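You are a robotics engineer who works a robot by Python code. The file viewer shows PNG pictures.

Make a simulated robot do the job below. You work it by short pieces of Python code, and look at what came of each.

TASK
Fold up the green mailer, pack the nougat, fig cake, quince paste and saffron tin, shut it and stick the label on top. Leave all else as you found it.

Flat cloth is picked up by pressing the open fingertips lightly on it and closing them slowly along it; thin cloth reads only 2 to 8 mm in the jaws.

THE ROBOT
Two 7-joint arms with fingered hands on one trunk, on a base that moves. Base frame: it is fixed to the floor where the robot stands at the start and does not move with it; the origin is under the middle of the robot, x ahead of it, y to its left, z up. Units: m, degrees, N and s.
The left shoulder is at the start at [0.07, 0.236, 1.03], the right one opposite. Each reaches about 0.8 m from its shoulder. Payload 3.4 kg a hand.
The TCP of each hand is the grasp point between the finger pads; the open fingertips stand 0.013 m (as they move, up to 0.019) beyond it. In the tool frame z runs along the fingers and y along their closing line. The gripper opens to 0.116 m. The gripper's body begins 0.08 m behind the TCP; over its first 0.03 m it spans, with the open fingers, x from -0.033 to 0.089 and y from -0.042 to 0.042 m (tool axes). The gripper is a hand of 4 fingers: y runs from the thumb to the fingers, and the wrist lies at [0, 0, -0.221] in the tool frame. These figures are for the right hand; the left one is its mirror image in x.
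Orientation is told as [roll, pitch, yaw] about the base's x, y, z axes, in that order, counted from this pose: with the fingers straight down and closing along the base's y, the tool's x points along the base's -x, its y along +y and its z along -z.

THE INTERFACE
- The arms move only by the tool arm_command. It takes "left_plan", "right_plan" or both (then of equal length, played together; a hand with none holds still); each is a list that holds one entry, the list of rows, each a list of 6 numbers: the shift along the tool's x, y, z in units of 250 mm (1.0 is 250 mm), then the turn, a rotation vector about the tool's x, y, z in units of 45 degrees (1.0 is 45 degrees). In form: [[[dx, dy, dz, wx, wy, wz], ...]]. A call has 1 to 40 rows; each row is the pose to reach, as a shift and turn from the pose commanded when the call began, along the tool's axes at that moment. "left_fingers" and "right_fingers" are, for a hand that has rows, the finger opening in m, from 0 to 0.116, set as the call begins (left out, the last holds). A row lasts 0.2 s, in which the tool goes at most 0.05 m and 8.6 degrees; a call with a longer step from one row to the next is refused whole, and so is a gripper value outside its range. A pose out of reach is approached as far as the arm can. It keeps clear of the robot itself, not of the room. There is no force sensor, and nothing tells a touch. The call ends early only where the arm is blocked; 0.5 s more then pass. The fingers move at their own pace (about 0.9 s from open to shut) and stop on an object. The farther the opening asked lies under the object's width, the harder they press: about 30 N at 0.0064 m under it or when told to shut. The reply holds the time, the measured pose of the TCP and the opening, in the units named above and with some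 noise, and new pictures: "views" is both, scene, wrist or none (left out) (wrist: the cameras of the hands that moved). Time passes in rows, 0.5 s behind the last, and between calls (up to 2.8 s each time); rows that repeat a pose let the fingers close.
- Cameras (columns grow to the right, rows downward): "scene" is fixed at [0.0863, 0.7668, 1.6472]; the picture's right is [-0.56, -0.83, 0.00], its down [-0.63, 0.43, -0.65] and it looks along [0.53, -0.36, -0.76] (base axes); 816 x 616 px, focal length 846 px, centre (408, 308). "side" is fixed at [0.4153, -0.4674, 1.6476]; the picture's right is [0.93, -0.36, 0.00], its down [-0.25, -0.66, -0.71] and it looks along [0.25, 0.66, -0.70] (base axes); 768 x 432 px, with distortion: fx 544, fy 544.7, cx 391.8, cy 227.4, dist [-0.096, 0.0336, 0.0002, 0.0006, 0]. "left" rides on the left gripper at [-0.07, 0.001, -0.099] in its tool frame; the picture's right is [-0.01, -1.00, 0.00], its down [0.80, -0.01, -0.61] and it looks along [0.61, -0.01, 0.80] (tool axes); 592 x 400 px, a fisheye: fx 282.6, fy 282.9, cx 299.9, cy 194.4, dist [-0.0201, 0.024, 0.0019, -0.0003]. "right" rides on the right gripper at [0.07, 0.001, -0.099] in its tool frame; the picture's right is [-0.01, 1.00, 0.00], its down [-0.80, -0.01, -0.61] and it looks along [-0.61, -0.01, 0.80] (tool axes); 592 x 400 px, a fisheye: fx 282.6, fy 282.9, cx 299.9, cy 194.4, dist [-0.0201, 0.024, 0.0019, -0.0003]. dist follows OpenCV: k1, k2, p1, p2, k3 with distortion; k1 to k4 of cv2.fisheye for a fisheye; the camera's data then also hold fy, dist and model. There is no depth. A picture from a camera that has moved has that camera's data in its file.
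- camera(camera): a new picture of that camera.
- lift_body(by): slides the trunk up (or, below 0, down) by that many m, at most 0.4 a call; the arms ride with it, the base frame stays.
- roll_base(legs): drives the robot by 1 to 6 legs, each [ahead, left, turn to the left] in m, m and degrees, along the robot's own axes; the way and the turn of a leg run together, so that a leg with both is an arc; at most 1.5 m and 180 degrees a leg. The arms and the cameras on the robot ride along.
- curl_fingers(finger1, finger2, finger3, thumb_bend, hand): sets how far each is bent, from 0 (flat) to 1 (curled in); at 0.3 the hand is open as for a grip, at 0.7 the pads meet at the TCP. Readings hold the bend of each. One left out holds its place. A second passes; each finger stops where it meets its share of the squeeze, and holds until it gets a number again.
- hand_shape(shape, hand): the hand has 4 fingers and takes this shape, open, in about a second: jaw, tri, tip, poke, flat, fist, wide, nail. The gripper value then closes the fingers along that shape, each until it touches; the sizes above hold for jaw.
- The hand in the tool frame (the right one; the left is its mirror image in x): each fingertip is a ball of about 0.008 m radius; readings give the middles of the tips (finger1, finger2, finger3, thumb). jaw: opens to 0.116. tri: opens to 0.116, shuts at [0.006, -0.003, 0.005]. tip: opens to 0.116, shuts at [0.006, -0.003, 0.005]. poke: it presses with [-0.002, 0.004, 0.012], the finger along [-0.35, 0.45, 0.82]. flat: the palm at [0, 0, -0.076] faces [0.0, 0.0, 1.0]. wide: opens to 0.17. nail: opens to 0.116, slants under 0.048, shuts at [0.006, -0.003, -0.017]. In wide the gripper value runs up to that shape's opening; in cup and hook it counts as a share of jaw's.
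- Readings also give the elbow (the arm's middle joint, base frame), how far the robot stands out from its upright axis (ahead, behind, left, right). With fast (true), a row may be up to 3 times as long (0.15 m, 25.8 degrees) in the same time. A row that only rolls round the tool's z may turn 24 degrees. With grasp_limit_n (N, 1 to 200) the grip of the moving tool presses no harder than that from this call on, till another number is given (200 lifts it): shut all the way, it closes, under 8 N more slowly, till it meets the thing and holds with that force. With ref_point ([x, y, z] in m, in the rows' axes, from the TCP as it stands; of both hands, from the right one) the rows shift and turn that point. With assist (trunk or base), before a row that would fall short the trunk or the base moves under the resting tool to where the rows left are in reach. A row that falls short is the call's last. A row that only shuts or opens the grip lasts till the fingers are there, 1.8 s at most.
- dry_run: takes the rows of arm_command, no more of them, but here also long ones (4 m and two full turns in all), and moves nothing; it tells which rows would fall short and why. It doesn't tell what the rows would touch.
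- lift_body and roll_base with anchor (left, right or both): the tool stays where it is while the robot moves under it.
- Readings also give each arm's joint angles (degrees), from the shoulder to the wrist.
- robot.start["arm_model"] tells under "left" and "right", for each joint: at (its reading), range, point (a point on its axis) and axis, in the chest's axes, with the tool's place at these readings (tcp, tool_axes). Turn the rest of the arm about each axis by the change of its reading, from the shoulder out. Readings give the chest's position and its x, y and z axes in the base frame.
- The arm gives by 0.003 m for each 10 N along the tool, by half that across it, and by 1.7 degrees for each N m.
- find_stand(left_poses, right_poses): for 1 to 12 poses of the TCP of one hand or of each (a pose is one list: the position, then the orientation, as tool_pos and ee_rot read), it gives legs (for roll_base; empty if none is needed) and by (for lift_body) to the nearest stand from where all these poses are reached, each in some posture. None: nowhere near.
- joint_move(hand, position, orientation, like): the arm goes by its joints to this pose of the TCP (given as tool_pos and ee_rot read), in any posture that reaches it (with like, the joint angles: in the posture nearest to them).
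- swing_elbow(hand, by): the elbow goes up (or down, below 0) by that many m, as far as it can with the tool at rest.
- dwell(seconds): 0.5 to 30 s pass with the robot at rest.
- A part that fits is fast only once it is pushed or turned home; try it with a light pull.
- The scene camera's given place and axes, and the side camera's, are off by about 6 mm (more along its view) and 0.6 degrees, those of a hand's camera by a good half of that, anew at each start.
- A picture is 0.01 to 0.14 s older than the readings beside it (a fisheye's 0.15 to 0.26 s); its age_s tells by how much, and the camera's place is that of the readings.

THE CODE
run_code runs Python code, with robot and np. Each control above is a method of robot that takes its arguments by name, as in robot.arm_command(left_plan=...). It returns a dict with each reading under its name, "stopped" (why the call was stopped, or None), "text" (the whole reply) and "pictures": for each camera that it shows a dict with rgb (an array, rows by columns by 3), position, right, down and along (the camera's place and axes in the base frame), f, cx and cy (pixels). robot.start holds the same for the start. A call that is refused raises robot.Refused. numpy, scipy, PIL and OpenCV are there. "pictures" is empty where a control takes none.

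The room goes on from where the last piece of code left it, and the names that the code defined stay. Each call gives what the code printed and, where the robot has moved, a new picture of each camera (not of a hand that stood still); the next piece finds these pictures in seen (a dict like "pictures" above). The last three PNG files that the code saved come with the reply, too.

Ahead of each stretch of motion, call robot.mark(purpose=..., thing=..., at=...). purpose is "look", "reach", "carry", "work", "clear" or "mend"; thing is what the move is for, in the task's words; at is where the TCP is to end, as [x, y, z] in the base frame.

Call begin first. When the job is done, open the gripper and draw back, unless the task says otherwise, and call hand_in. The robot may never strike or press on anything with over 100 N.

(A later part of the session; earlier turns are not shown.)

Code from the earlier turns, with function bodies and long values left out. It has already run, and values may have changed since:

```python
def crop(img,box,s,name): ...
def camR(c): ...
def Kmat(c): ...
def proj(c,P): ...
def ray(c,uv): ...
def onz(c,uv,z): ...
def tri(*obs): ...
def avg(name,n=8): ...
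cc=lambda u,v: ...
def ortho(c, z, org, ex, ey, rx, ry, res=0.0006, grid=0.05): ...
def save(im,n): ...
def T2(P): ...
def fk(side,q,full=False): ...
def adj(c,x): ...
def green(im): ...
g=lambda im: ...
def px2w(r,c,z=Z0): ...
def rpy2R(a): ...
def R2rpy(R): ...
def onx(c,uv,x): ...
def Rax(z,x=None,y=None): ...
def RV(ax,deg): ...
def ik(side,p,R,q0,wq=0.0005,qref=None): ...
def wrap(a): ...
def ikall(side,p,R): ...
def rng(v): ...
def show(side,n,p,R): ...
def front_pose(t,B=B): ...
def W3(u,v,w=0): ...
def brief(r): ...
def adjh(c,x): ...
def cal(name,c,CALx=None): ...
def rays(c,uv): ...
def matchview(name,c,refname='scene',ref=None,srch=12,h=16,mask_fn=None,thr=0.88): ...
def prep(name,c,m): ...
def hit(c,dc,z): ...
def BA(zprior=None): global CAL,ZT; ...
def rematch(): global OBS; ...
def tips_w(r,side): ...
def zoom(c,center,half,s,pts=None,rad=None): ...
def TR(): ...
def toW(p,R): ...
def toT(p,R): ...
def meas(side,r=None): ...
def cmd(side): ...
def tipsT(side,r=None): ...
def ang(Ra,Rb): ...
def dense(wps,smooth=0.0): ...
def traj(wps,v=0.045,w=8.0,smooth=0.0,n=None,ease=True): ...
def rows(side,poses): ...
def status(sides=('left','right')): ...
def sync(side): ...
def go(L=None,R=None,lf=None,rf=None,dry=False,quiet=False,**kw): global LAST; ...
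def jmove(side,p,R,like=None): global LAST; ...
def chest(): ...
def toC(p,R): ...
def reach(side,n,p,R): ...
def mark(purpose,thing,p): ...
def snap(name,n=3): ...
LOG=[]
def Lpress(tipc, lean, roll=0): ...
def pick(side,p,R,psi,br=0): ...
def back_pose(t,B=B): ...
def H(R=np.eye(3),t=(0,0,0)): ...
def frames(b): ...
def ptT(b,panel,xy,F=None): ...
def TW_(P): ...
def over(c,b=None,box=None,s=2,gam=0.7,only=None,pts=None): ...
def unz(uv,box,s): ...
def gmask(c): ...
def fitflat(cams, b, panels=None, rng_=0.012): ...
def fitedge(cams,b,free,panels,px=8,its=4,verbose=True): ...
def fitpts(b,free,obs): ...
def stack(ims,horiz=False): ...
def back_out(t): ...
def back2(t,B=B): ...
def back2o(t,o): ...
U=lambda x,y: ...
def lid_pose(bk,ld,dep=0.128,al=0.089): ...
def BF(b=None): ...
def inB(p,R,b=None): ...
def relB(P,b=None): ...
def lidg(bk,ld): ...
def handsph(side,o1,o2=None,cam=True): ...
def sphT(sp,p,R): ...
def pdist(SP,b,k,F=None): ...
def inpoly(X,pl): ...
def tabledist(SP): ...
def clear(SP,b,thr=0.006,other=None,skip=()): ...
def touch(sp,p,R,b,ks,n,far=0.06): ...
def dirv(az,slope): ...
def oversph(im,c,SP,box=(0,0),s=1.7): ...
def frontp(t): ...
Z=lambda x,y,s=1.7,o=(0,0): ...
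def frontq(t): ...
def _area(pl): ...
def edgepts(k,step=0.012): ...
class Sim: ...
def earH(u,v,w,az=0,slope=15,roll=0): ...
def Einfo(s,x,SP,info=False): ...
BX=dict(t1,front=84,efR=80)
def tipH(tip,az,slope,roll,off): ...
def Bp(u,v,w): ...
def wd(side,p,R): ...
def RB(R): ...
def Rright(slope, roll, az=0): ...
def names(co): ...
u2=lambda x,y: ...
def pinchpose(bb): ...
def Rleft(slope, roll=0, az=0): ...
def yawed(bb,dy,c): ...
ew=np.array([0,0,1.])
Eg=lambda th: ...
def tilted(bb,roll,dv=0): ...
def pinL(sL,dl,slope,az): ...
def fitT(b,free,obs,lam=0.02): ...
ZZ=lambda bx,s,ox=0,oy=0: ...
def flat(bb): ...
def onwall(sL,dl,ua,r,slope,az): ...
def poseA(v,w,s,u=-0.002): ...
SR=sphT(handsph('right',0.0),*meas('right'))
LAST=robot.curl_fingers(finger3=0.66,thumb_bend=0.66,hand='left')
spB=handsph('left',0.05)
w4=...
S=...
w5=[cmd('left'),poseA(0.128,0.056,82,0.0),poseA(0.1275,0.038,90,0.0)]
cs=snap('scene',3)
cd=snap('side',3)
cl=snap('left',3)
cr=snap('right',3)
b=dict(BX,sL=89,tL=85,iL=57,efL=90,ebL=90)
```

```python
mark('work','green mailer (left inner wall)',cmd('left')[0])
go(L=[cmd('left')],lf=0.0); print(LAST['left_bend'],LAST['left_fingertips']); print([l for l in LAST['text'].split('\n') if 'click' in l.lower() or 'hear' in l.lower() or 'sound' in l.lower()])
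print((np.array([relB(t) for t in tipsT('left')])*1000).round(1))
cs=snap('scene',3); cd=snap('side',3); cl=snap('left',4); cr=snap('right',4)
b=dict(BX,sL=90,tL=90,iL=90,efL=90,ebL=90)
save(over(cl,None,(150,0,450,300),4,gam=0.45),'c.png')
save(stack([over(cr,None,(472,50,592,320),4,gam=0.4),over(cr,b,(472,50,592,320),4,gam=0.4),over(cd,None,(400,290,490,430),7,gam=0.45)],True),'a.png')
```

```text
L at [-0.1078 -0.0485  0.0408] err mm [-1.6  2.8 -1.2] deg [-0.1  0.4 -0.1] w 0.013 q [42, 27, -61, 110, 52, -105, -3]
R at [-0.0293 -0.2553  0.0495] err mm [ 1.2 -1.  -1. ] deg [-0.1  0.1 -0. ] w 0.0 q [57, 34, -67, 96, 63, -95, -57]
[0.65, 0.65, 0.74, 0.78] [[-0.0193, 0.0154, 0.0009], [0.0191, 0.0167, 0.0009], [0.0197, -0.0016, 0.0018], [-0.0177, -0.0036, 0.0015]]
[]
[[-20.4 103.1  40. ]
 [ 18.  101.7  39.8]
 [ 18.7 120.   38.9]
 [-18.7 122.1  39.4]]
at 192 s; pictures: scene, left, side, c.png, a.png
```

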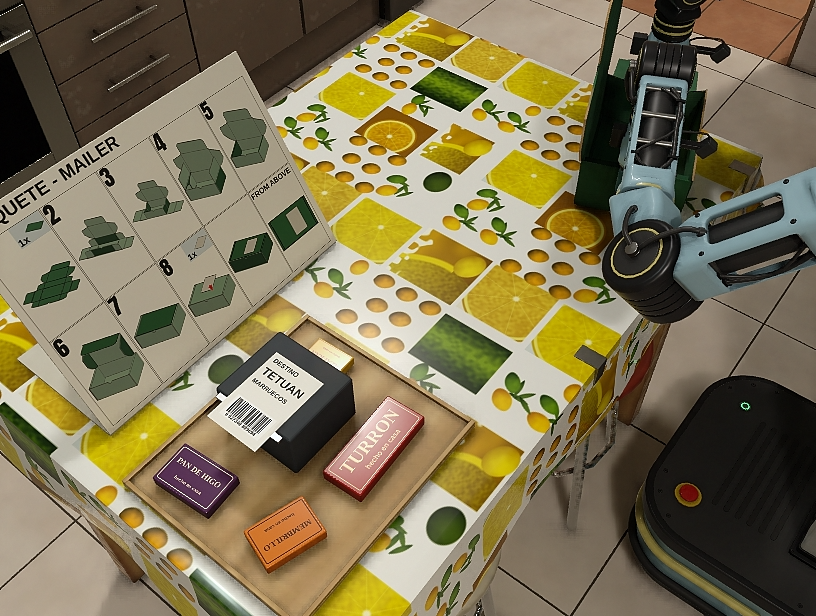

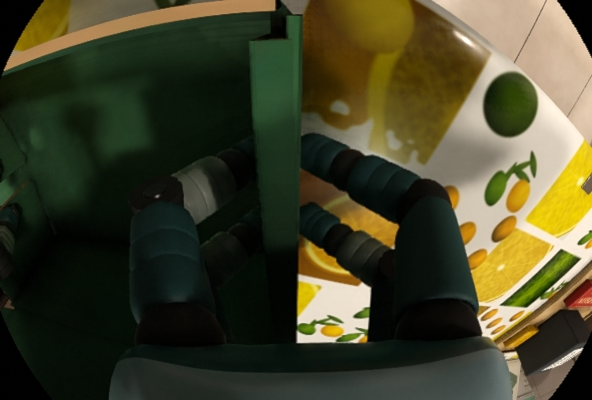

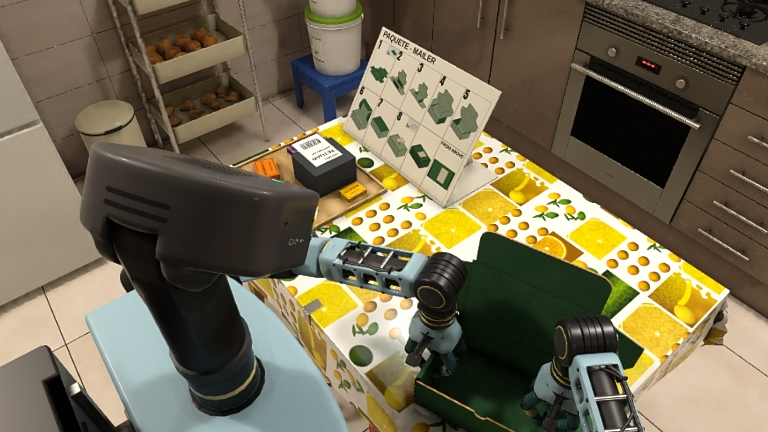

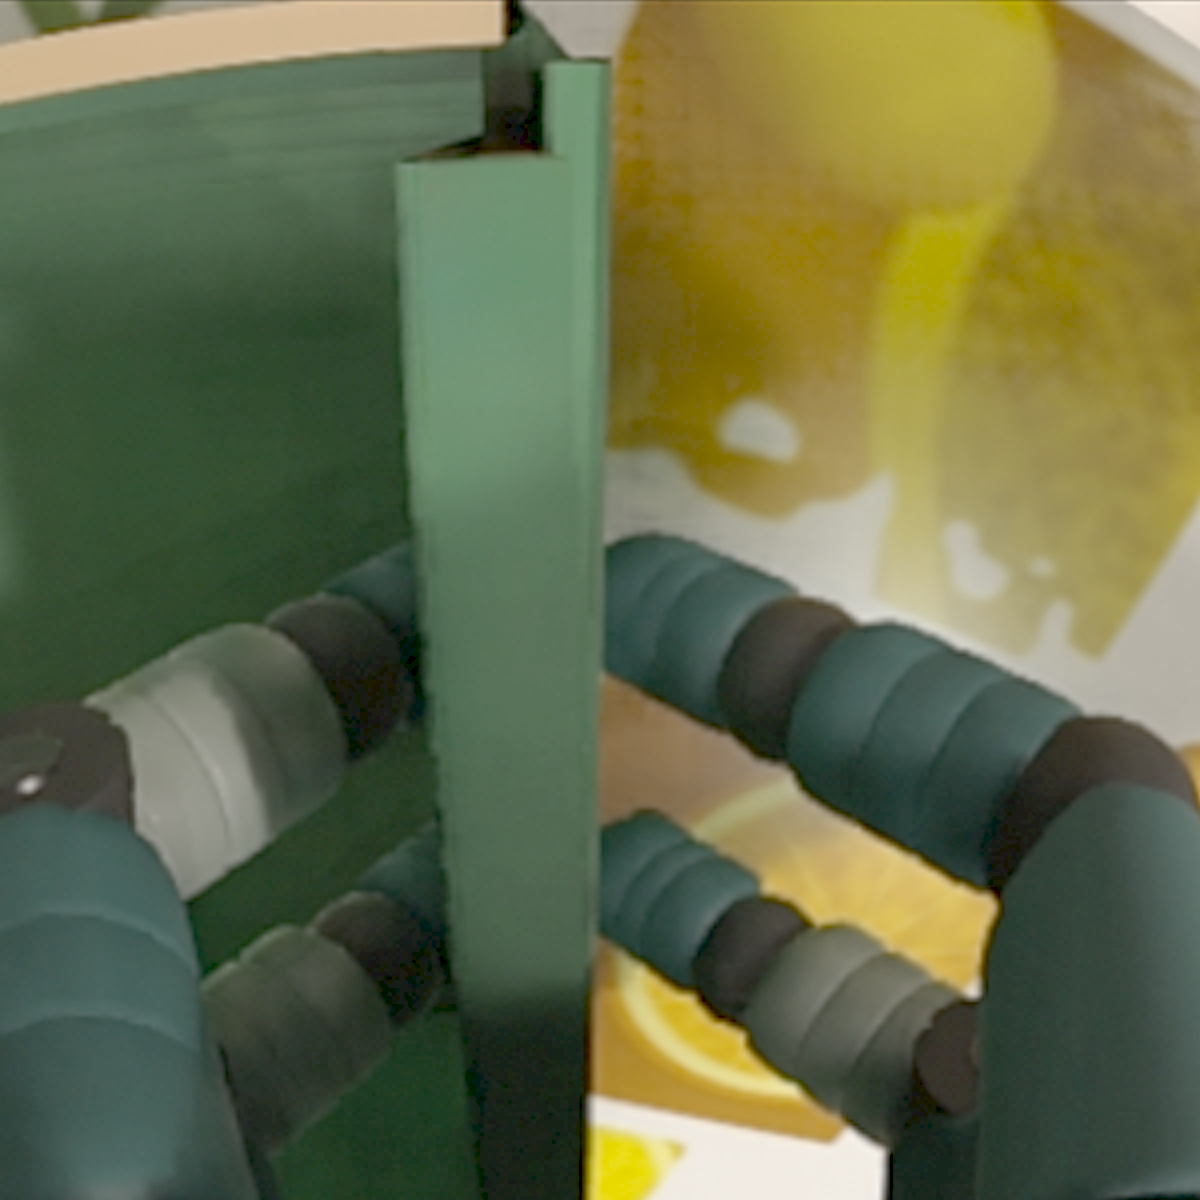

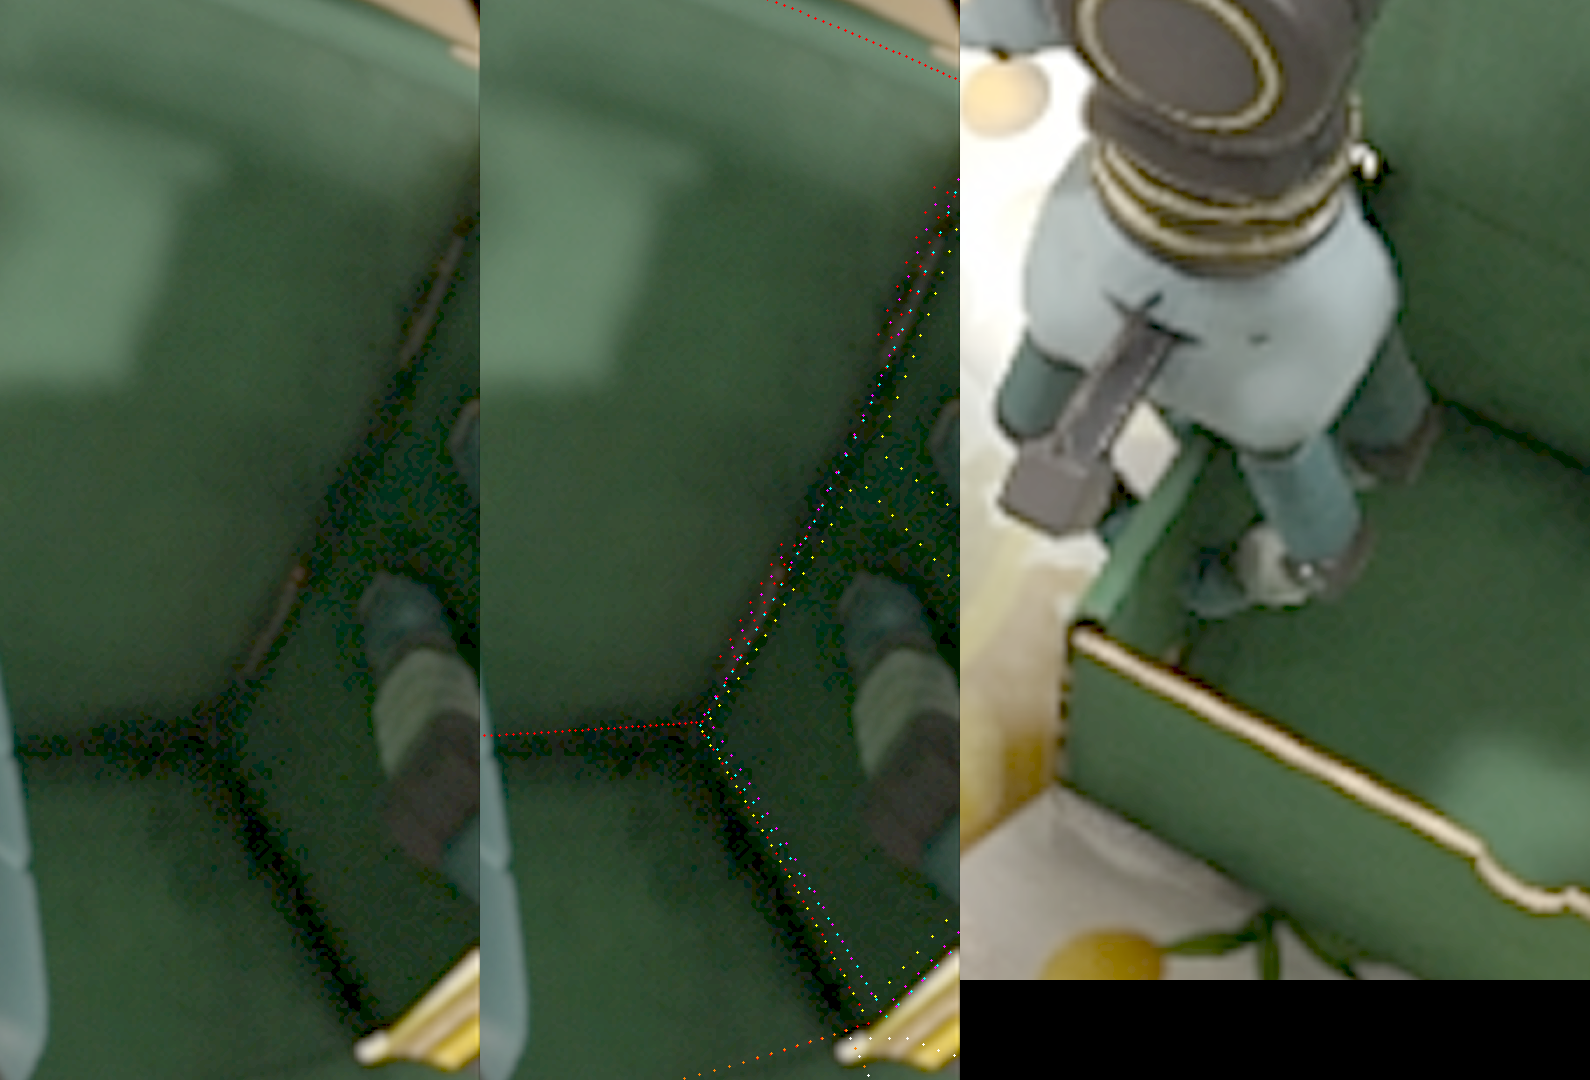

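```python
print(LAST['text']); print([i for i,t in enumerate(LOG) if 'click' in t.lower()]); print(robot.start.keys()); 
b=fitedge([cs,cd,cr],b,['u','v','yaw','roll','back','lid','sR'],['sR','iR','lid','tuck','wL','wR'],px=8)
cl=snap('left',8); cr=snap('right',12); cd=snap('side',10); cs=snap('scene',8)
save(over(cl,b,(150,0,450,380),3,gam=0.45,only=['sL','tL','iL','front']),'c.png')
save(stack([over(cr,None,(492,70,592,250),6,gam=0.4),over(cd,None,(405,340,465,420),13,gam=0.45)],True),'a.png')
save(stack([over(cs,None,(565,140,715,230),6,gam=0.5),over(cs,b,(565,140,715,230),6,gam=0.5,only=['sL','tL','front','base'])]),'b.png')
```

```text
clock: 191.6
left_tool_pos: [0.6659, -0.011, 0.7911]
left_ee_rot: [0.0, -0.4, -141.4]
left_gripper_width: 0.013
left_shape: wide
left_bend: [0.65, 0.65, 0.74, 0.78]
left_fingertips: [[-0.0193, 0.0154, 0.0009], [0.0191, 0.0167, 0.0009], [0.0197, -0.0016, 0.0018], [-0.0177, -0.0036, 0.0015]]
left_joint angles: [42.5, 27.3, -60.6, 109.7, 51.5, -104.8, -2.6]
left_elbow: [0.4521, 0.2017, 0.9532]
right_tool_pos: [0.8042, -0.1836, 0.7998]
right_ee_rot: [-0.1, 0.1, 40.1]
right_gripper_width: 0.0
right_shape: fingers
right_bend: [0.67, 0.71, 0.71, 0.75]
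right_fingertips: [[0.0196, 0.0137, 0.0036], [-0.019, 0.0057, 0.0008], [-0.0192, -0.008, 0.0019], [0.0198, -0.0023, 0.002]]
right_joint angles: [57.0, 33.5, -67.4, 95.8, 63.0, -95.1, -57.2]
right_elbow: [0.6899, -0.4659, 1.0112]
left joints allow a turn about the tool's z of: [180.0, -180.0]
trunk travel left (down, up): [-0.638, 0.302]
robot x, y, heading: [0.3127, -0.199, 17.4]
stands out: [0.524, 0.263, 0.408, 0.438]
chest position: [0.3149, -0.2002, 1.1311]
chest axes: [[0.9549, 0.297, -0.0027], [-0.297, 0.9549, 0.0001], [0.0026, 0.0007, 1.0]]
[]
dict_keys(['stopped', 'text', 'clock', 'left_tool_pos', 'left_ee_rot', 'left_gripper_width', 'left_shape', 'left_bend', 'left_fingertips', 'left_joint angles', 'left_elbow', 'right_tool_pos', 'right_ee_rot', 'right_gripper_width', 'right_shape', 'right_bend', 'right_fingertips', 'right_joint angles', 'right_elbow', 'trunk travel left (down, up)', 'robot x, y, heading', 'stands out', 'chest position', 'chest axes', 'pictures', 'arm_model'])
{'u': -0.0634, 'v': -0.1591, 'yaw': 20.4, 'roll': 1.3, 'back': 84.0, 'lid': 5.4, 'sR': 2.4} n 56 mad px 0.25
at 192 s; pictures: c.png, a.png, b.png
```

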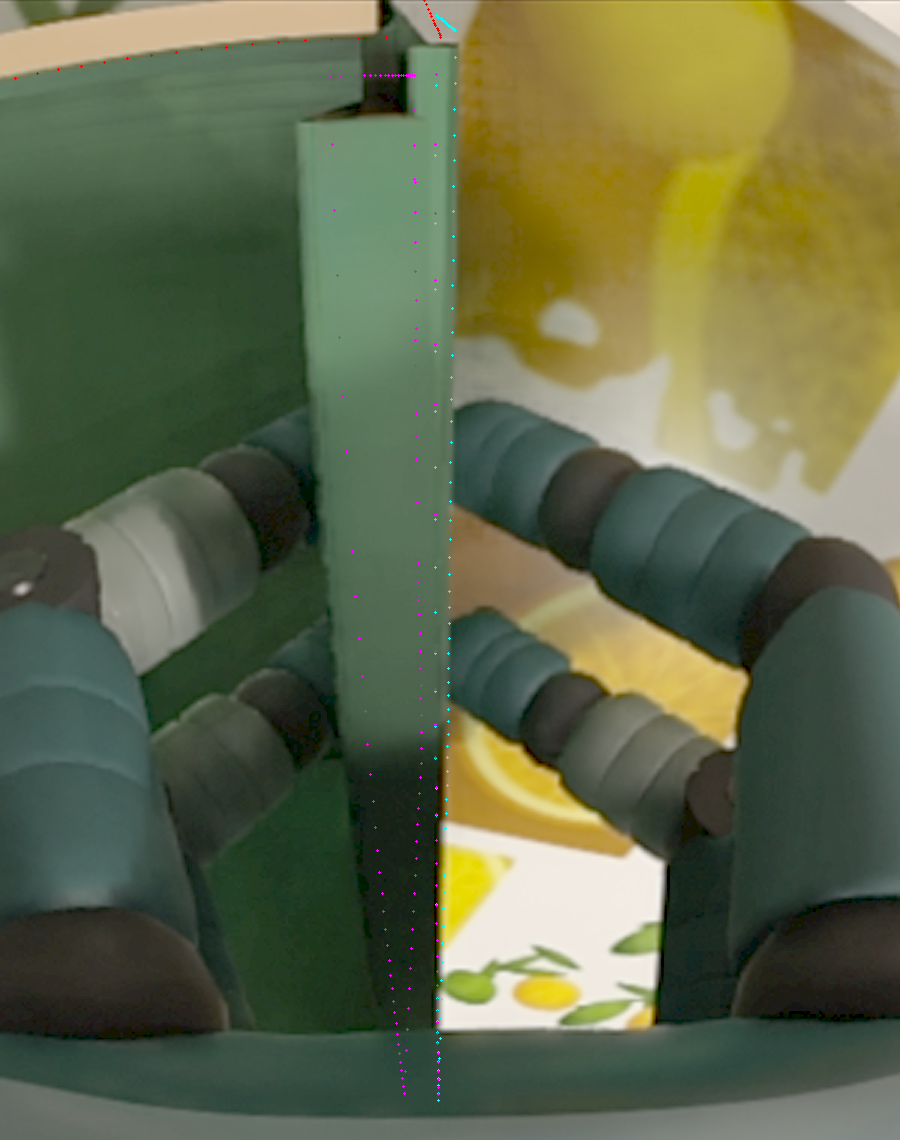

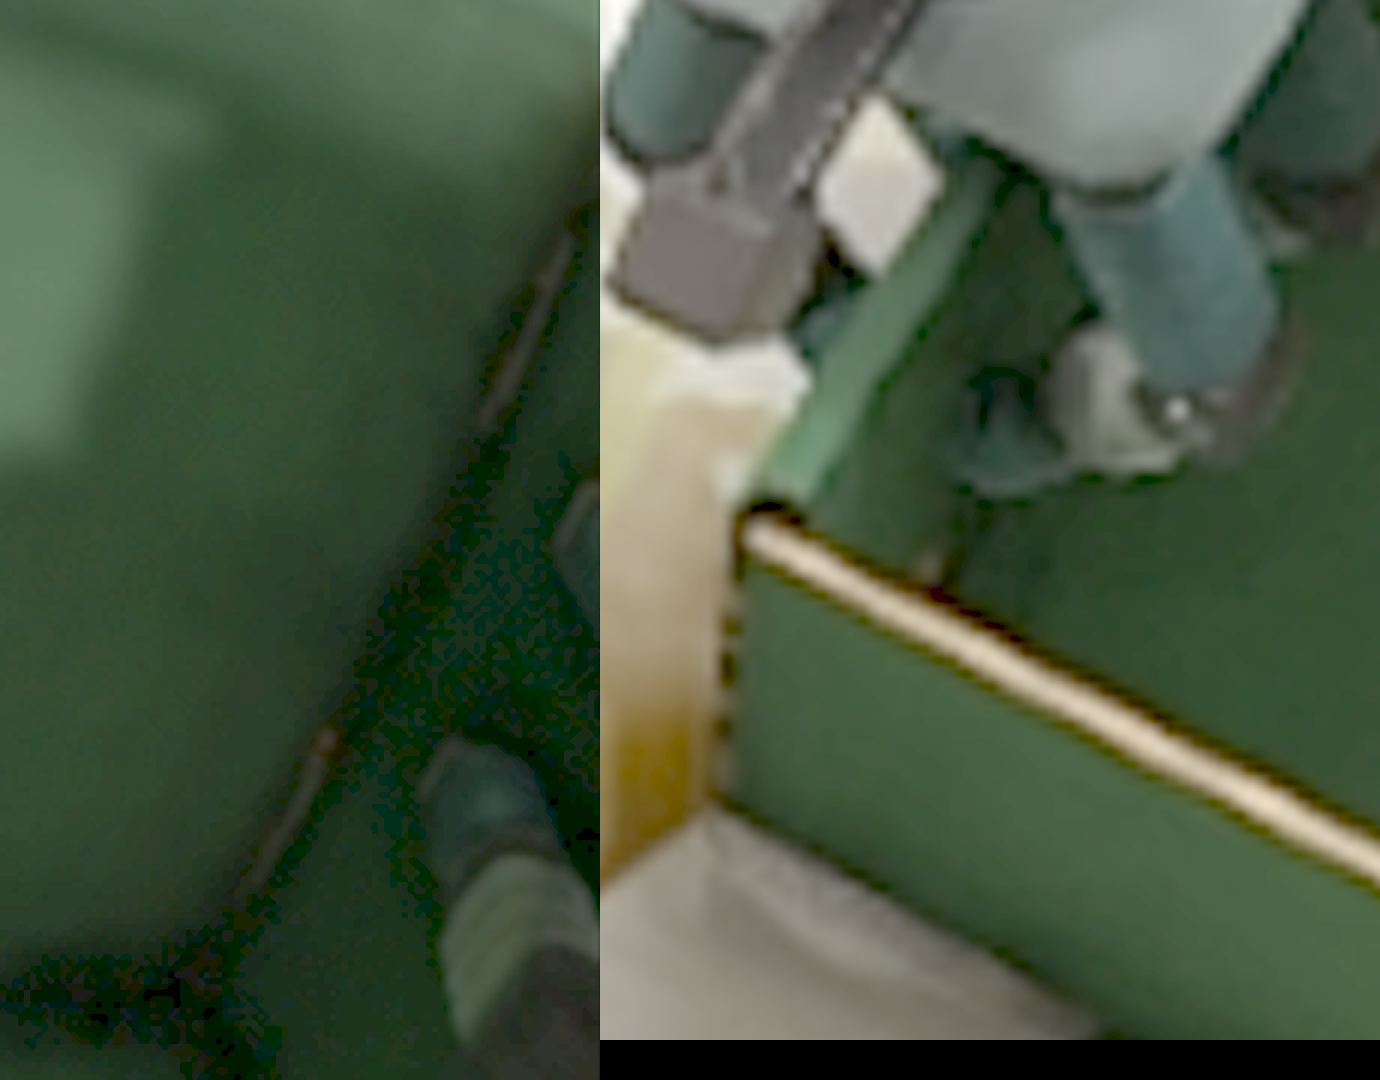

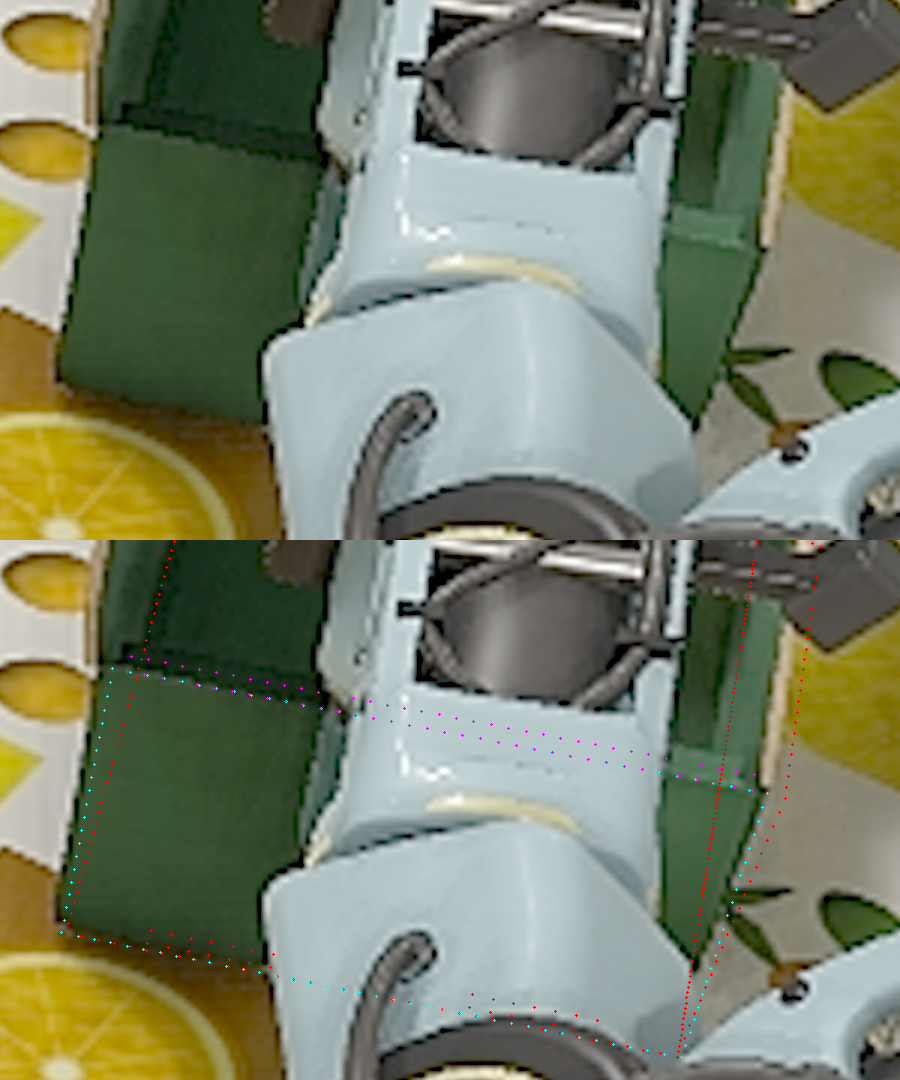

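```python
pl0,Rl0=cmd('left'); pd=pl0-0.011*ew
mark('work','green mailer (left inner wall)',pd)
go(L=traj([(pl0,Rl0),(pd,Rl0)],n=4,ease=False)); print(LAST['left_bend'],LAST['left_fingertips'])
print((np.array([relB(t) for t in tipsT('left')])*1000).round(1))
cl=snap('left',6); cr=snap('right',10); cd=snap('side',8); cs=snap('scene',6)
b=fitedge([cs,cd,cr],dict(b,roll=0,back=87,lid=1),['u','v','yaw','back','lid','sR'],['sR','iR','lid','tuck','wL','wR'],px=8)
save(over(cl,b,(150,0,450,380),3,gam=0.45,only=['sL','tL','iL','front']),'c.png')
save(stack([over(cr,None,(492,70,592,250),6,gam=0.4),over(cd,None,(405,340,465,420),13,gam=0.45)],True),'a.png')
save(stack([over(cs,None,(565,140,715,230),6,gam=0.5),over(cs,b,(565,140,715,230),6,gam=0.5,only=['sL','tL','front','base'])]),'b.png')
```

```text
L at [-0.1067 -0.0499  0.0368] err mm [-0.6  1.5  5.8] deg [-0.4  0.1 -0.1] w 0.0129 q [42, 27, -61, 109, 51, -104, -3]
R at [-0.0297 -0.2553  0.0491] err mm [ 0.8 -1.  -1.4] deg [-0.2 -0.1 -0. ] w 0.0 q [57, 33, -68, 96, 63, -95, -57]
[0.65, 0.65, 0.74, 0.78] [[-0.0193, 0.0154, 0.0009], [0.0191, 0.0167, 0.0009], [0.0197, -0.0016, 0.0018], [-0.0183, -0.0021, 0.0017]]
[[-19.9 101.4  36. ]
 [ 18.5 100.   35.9]
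 [ 19.1 118.3  34.9]
 [-18.9 118.9  35.2]]
{'u': -0.0625, 'v': -0.1611, 'yaw': 20.4, 'back': 75.5, 'lid': 17.1, 'sR': 1.0} n 54 mad px 0.25
at 193 s; pictures: scene, left, side, c.png, a.png, b.png
```

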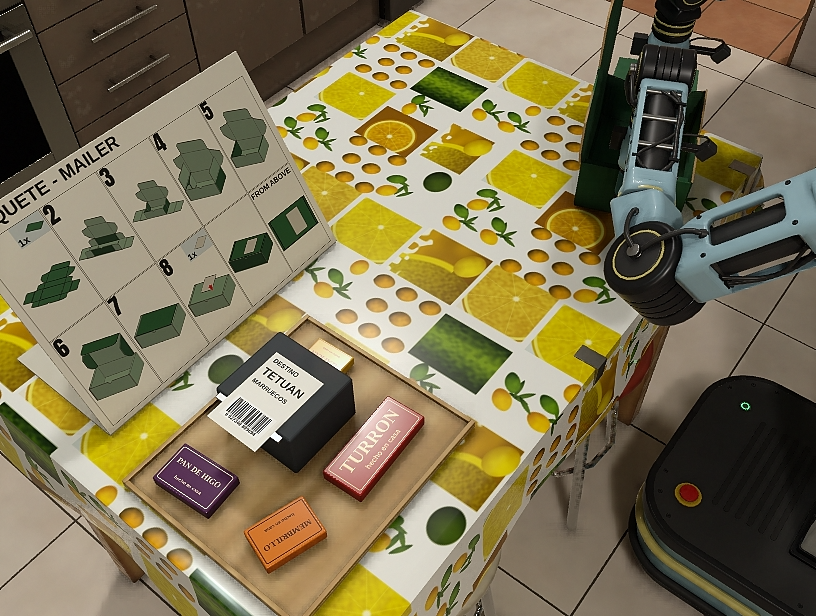

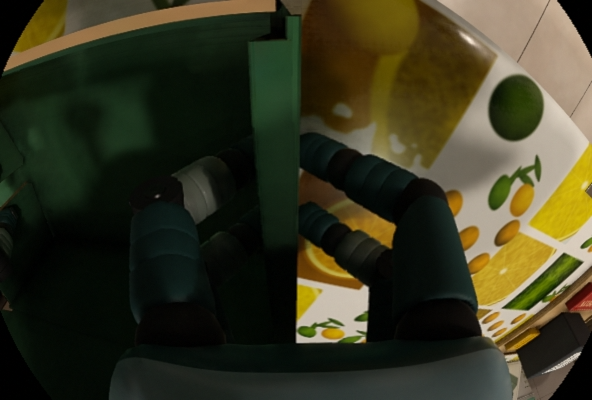

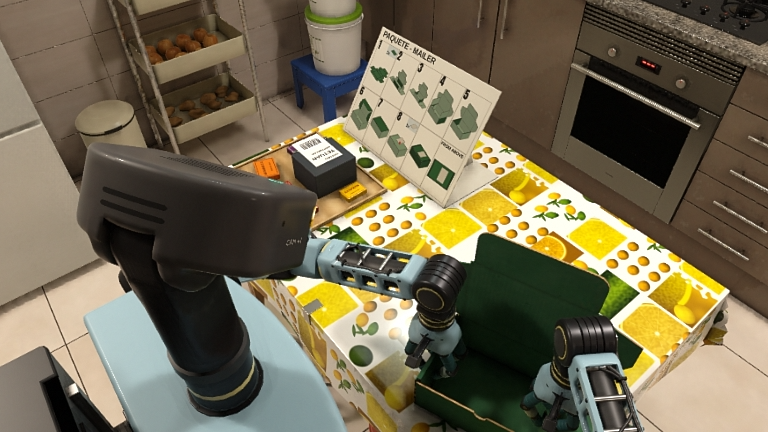

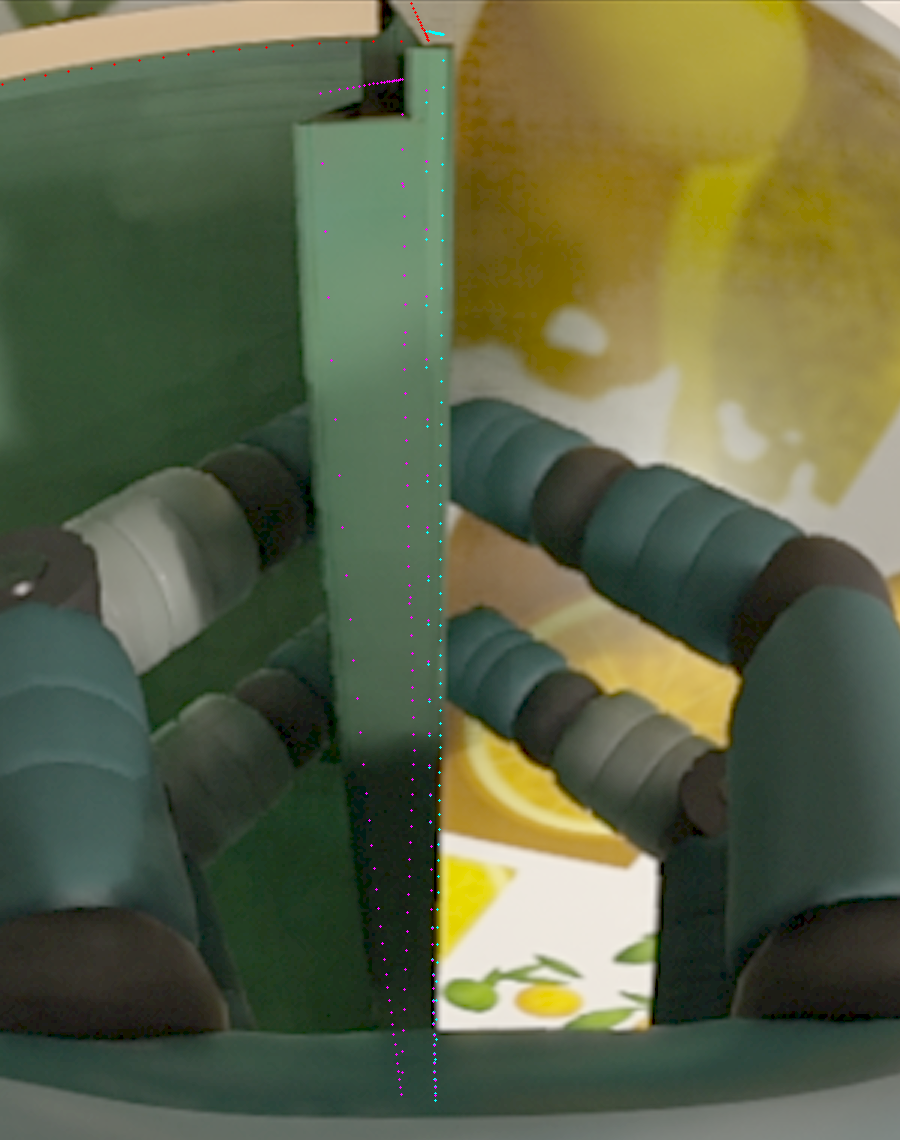

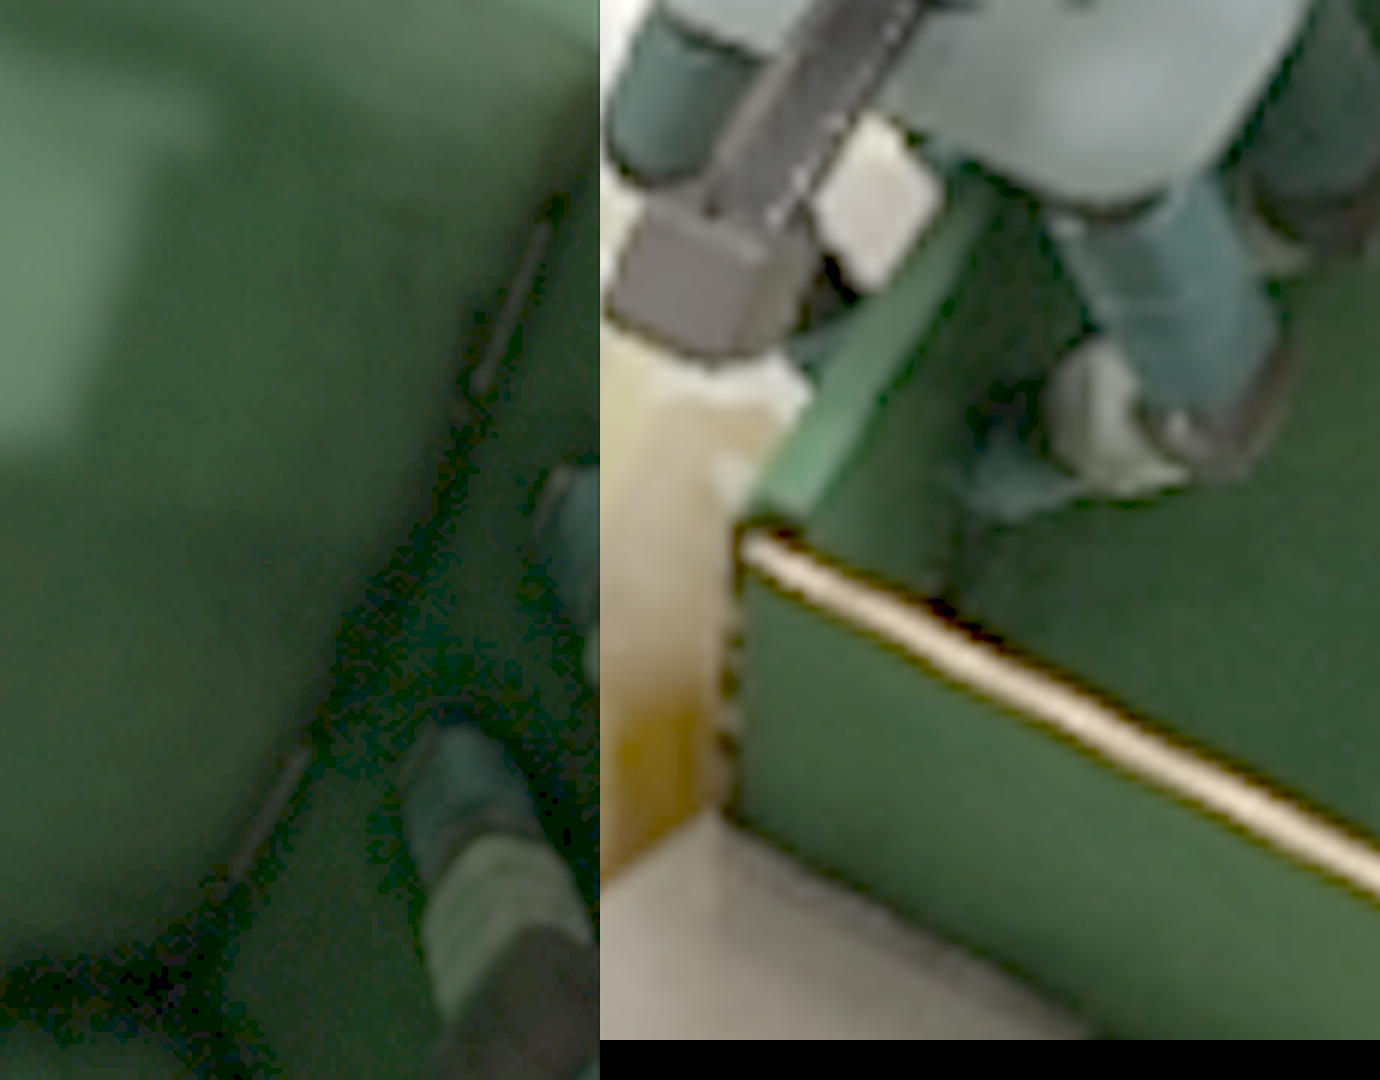

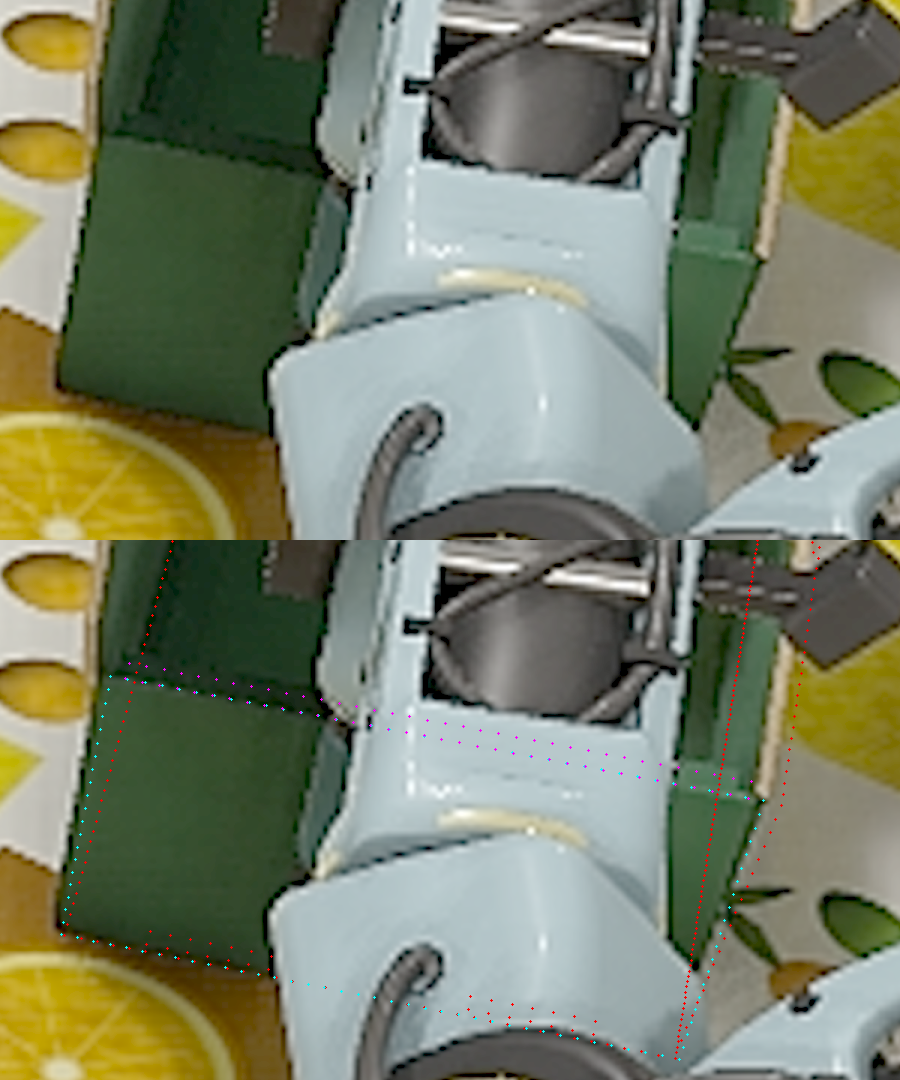

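```python
BX.update(u=-0.0625,v=-0.1611,yaw=20.4,sL=90,tL=90,iL=90,efL=90,ebL=90); ev=RB(np.eye(3))[:,1]; eu=RB(np.eye(3))[:,0]
print((np.array([relB(t) for t in tipsT('left')])*1000).round(1),relB(cmd('left')[0]))
RLv=Rleft(90,0); ph=Bp(0.0,0.1125,0.040)
mark('work','green mailer (left inner wall, check)',ph)
go(L=traj([cmd('left'),(ph,RLv)],n=3,ease=False),lf=0.05); print(LAST['left_bend'],LAST['left_fingertips'])
cl=snap('left',4); cr=snap('right',8); cd=snap('side',6); cs=snap('scene',4)
save(over(cl,BX,(150,0,450,380),3,gam=0.45,only=['sL','tL','iL','front']),'c.png')
save(stack([over(cr,None,(492,70,592,250),6,gam=0.4),over(cd,None,(405,340,465,420),13,gam=0.45)],True),'a.png')
```

```text
[[-21.9 104.2  36. ]
 [ 16.5 103.   35.9]
 [ 17.  121.3  34.9]
 [-21.  121.7  35.2]] [-0.0026  0.1181  0.031 ]
L at [-0.1049 -0.0539  0.0381] err mm [-3.2  1.7 -1.9] deg [-0.2  0.3 -0.2] w 0.0501 q [43, 26, -61, 108, 51, -104, -3]
R at [-0.0305 -0.2544  0.0497] err mm [-0.  -0.1 -0.8] deg [-0.   0.1 -0. ] w 0.0 q [57, 33, -67, 96, 63, -95, -57]
[0.53, 0.53, 0.53, 0.53] [[-0.0194, 0.0329, 0.0045], [0.0191, 0.0328, 0.005], [0.0196, -0.0326, 0.0053], [-0.0177, -0.0332, 0.0038]]
at 195 s; pictures: scene, left, side, c.png, a.png
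```

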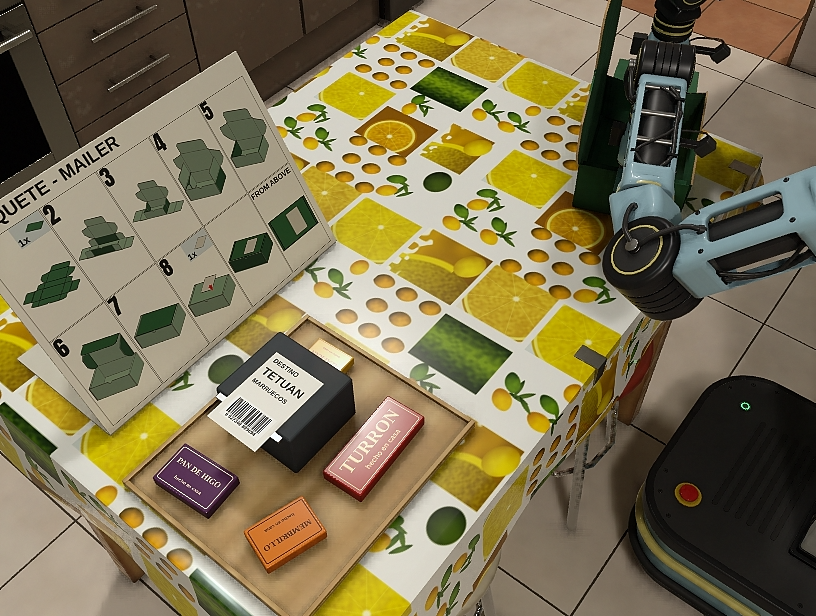

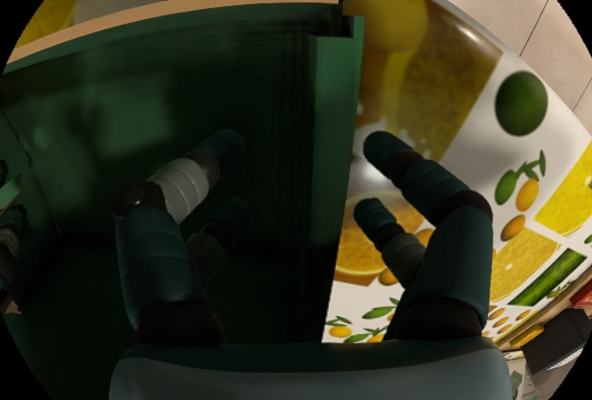

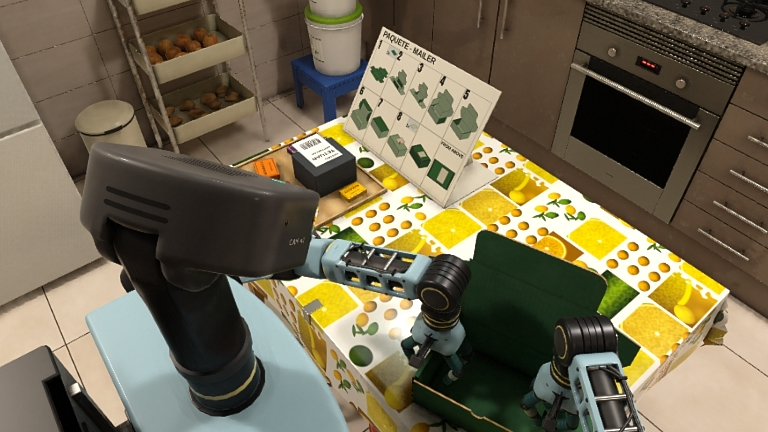

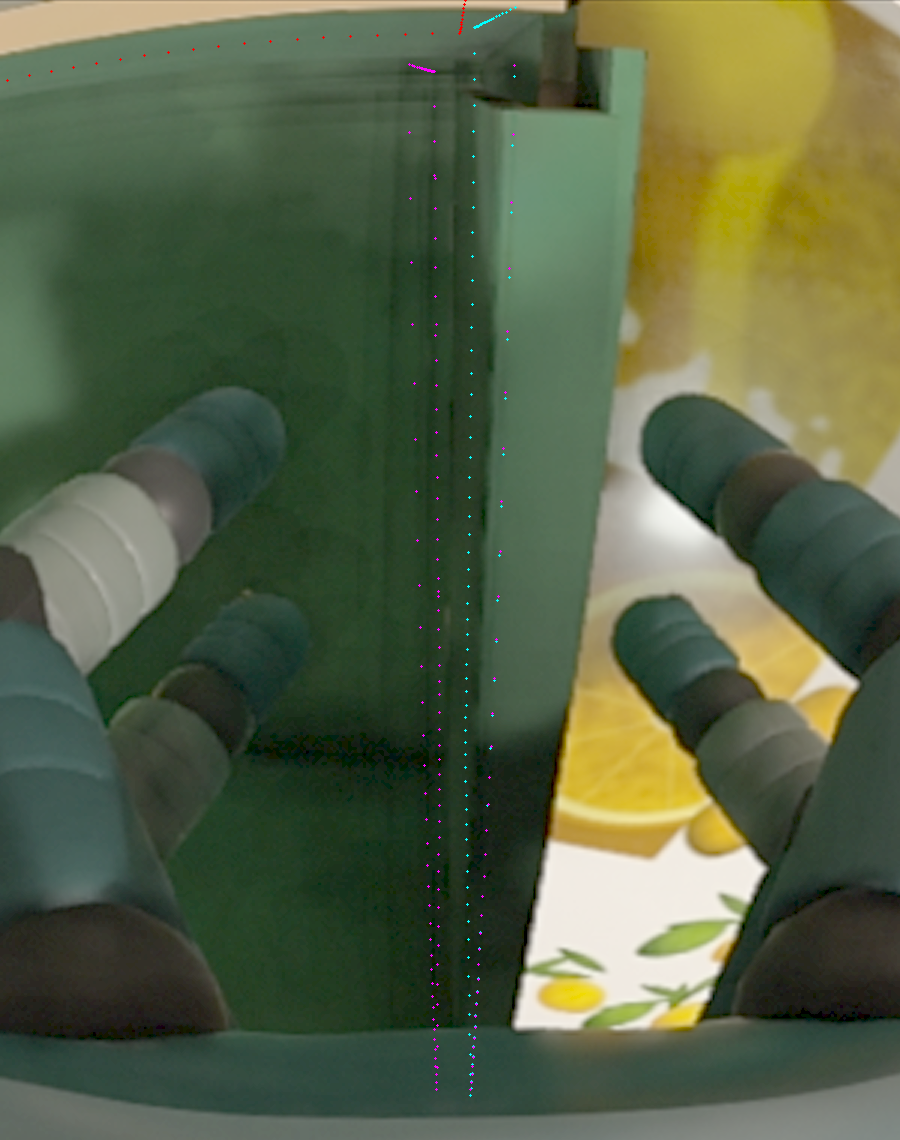

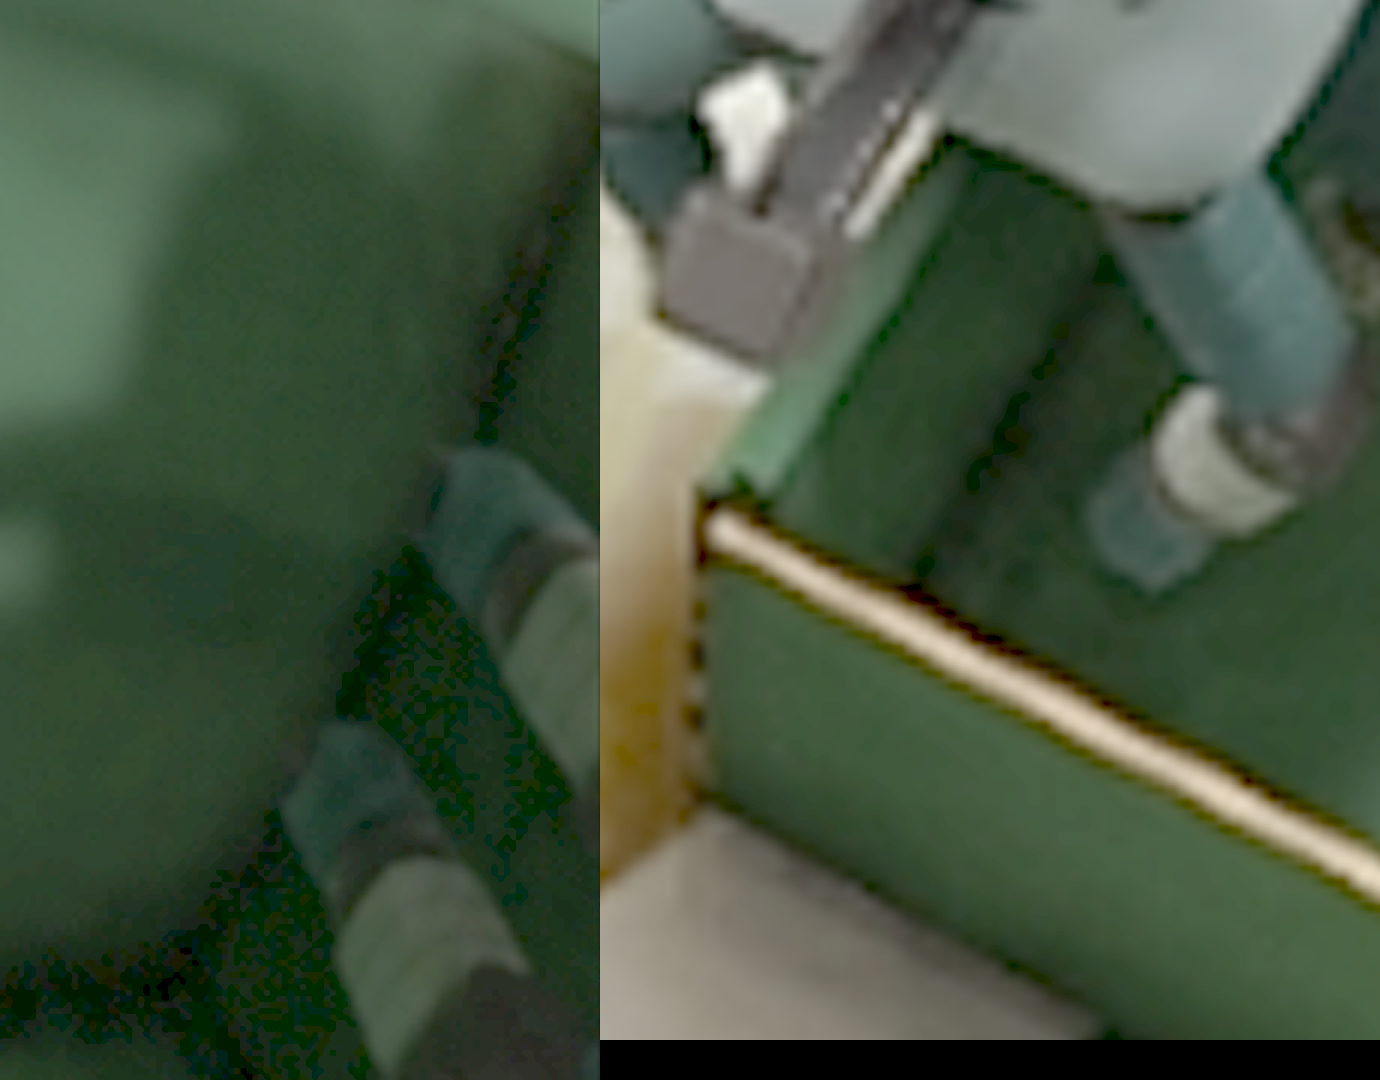

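```python
sync('left'); sync('right')
z3=ZZ((150,0),3)
save(stack([over(cs,BX,(550,60,730,250),4.5),over(cd,BX,(300,210,660,432),3)],True),'b.png'); save(over(cr,BX,None,2,gam=0.5),'a.png')
b=fitedge([cs,cd,cr],dict(BX,back=87,lid=1),['u','v','yaw','back','sR'],['sR','iR','lid','tuck','wL','wR','sL'],px=8)
b2=fitpts(b,['sL','front'],[(cl,'sL',(-0.0775,0.0865,-0.001),z3(646,50)),(cl,'front',(-0.083,0.115,0.001),z3(570,12))])
```

```text
{'u': -0.0625, 'v': -0.1574, 'yaw': 20.1, 'back': 87.4, 'sR': 0.9} n 60 mad px 0.45
{'sL': 88.4, 'front': 87.4} res [ 0.1 -0.7 -9.6 -0. ]
at 195 s; pictures: b.png, a.png
```

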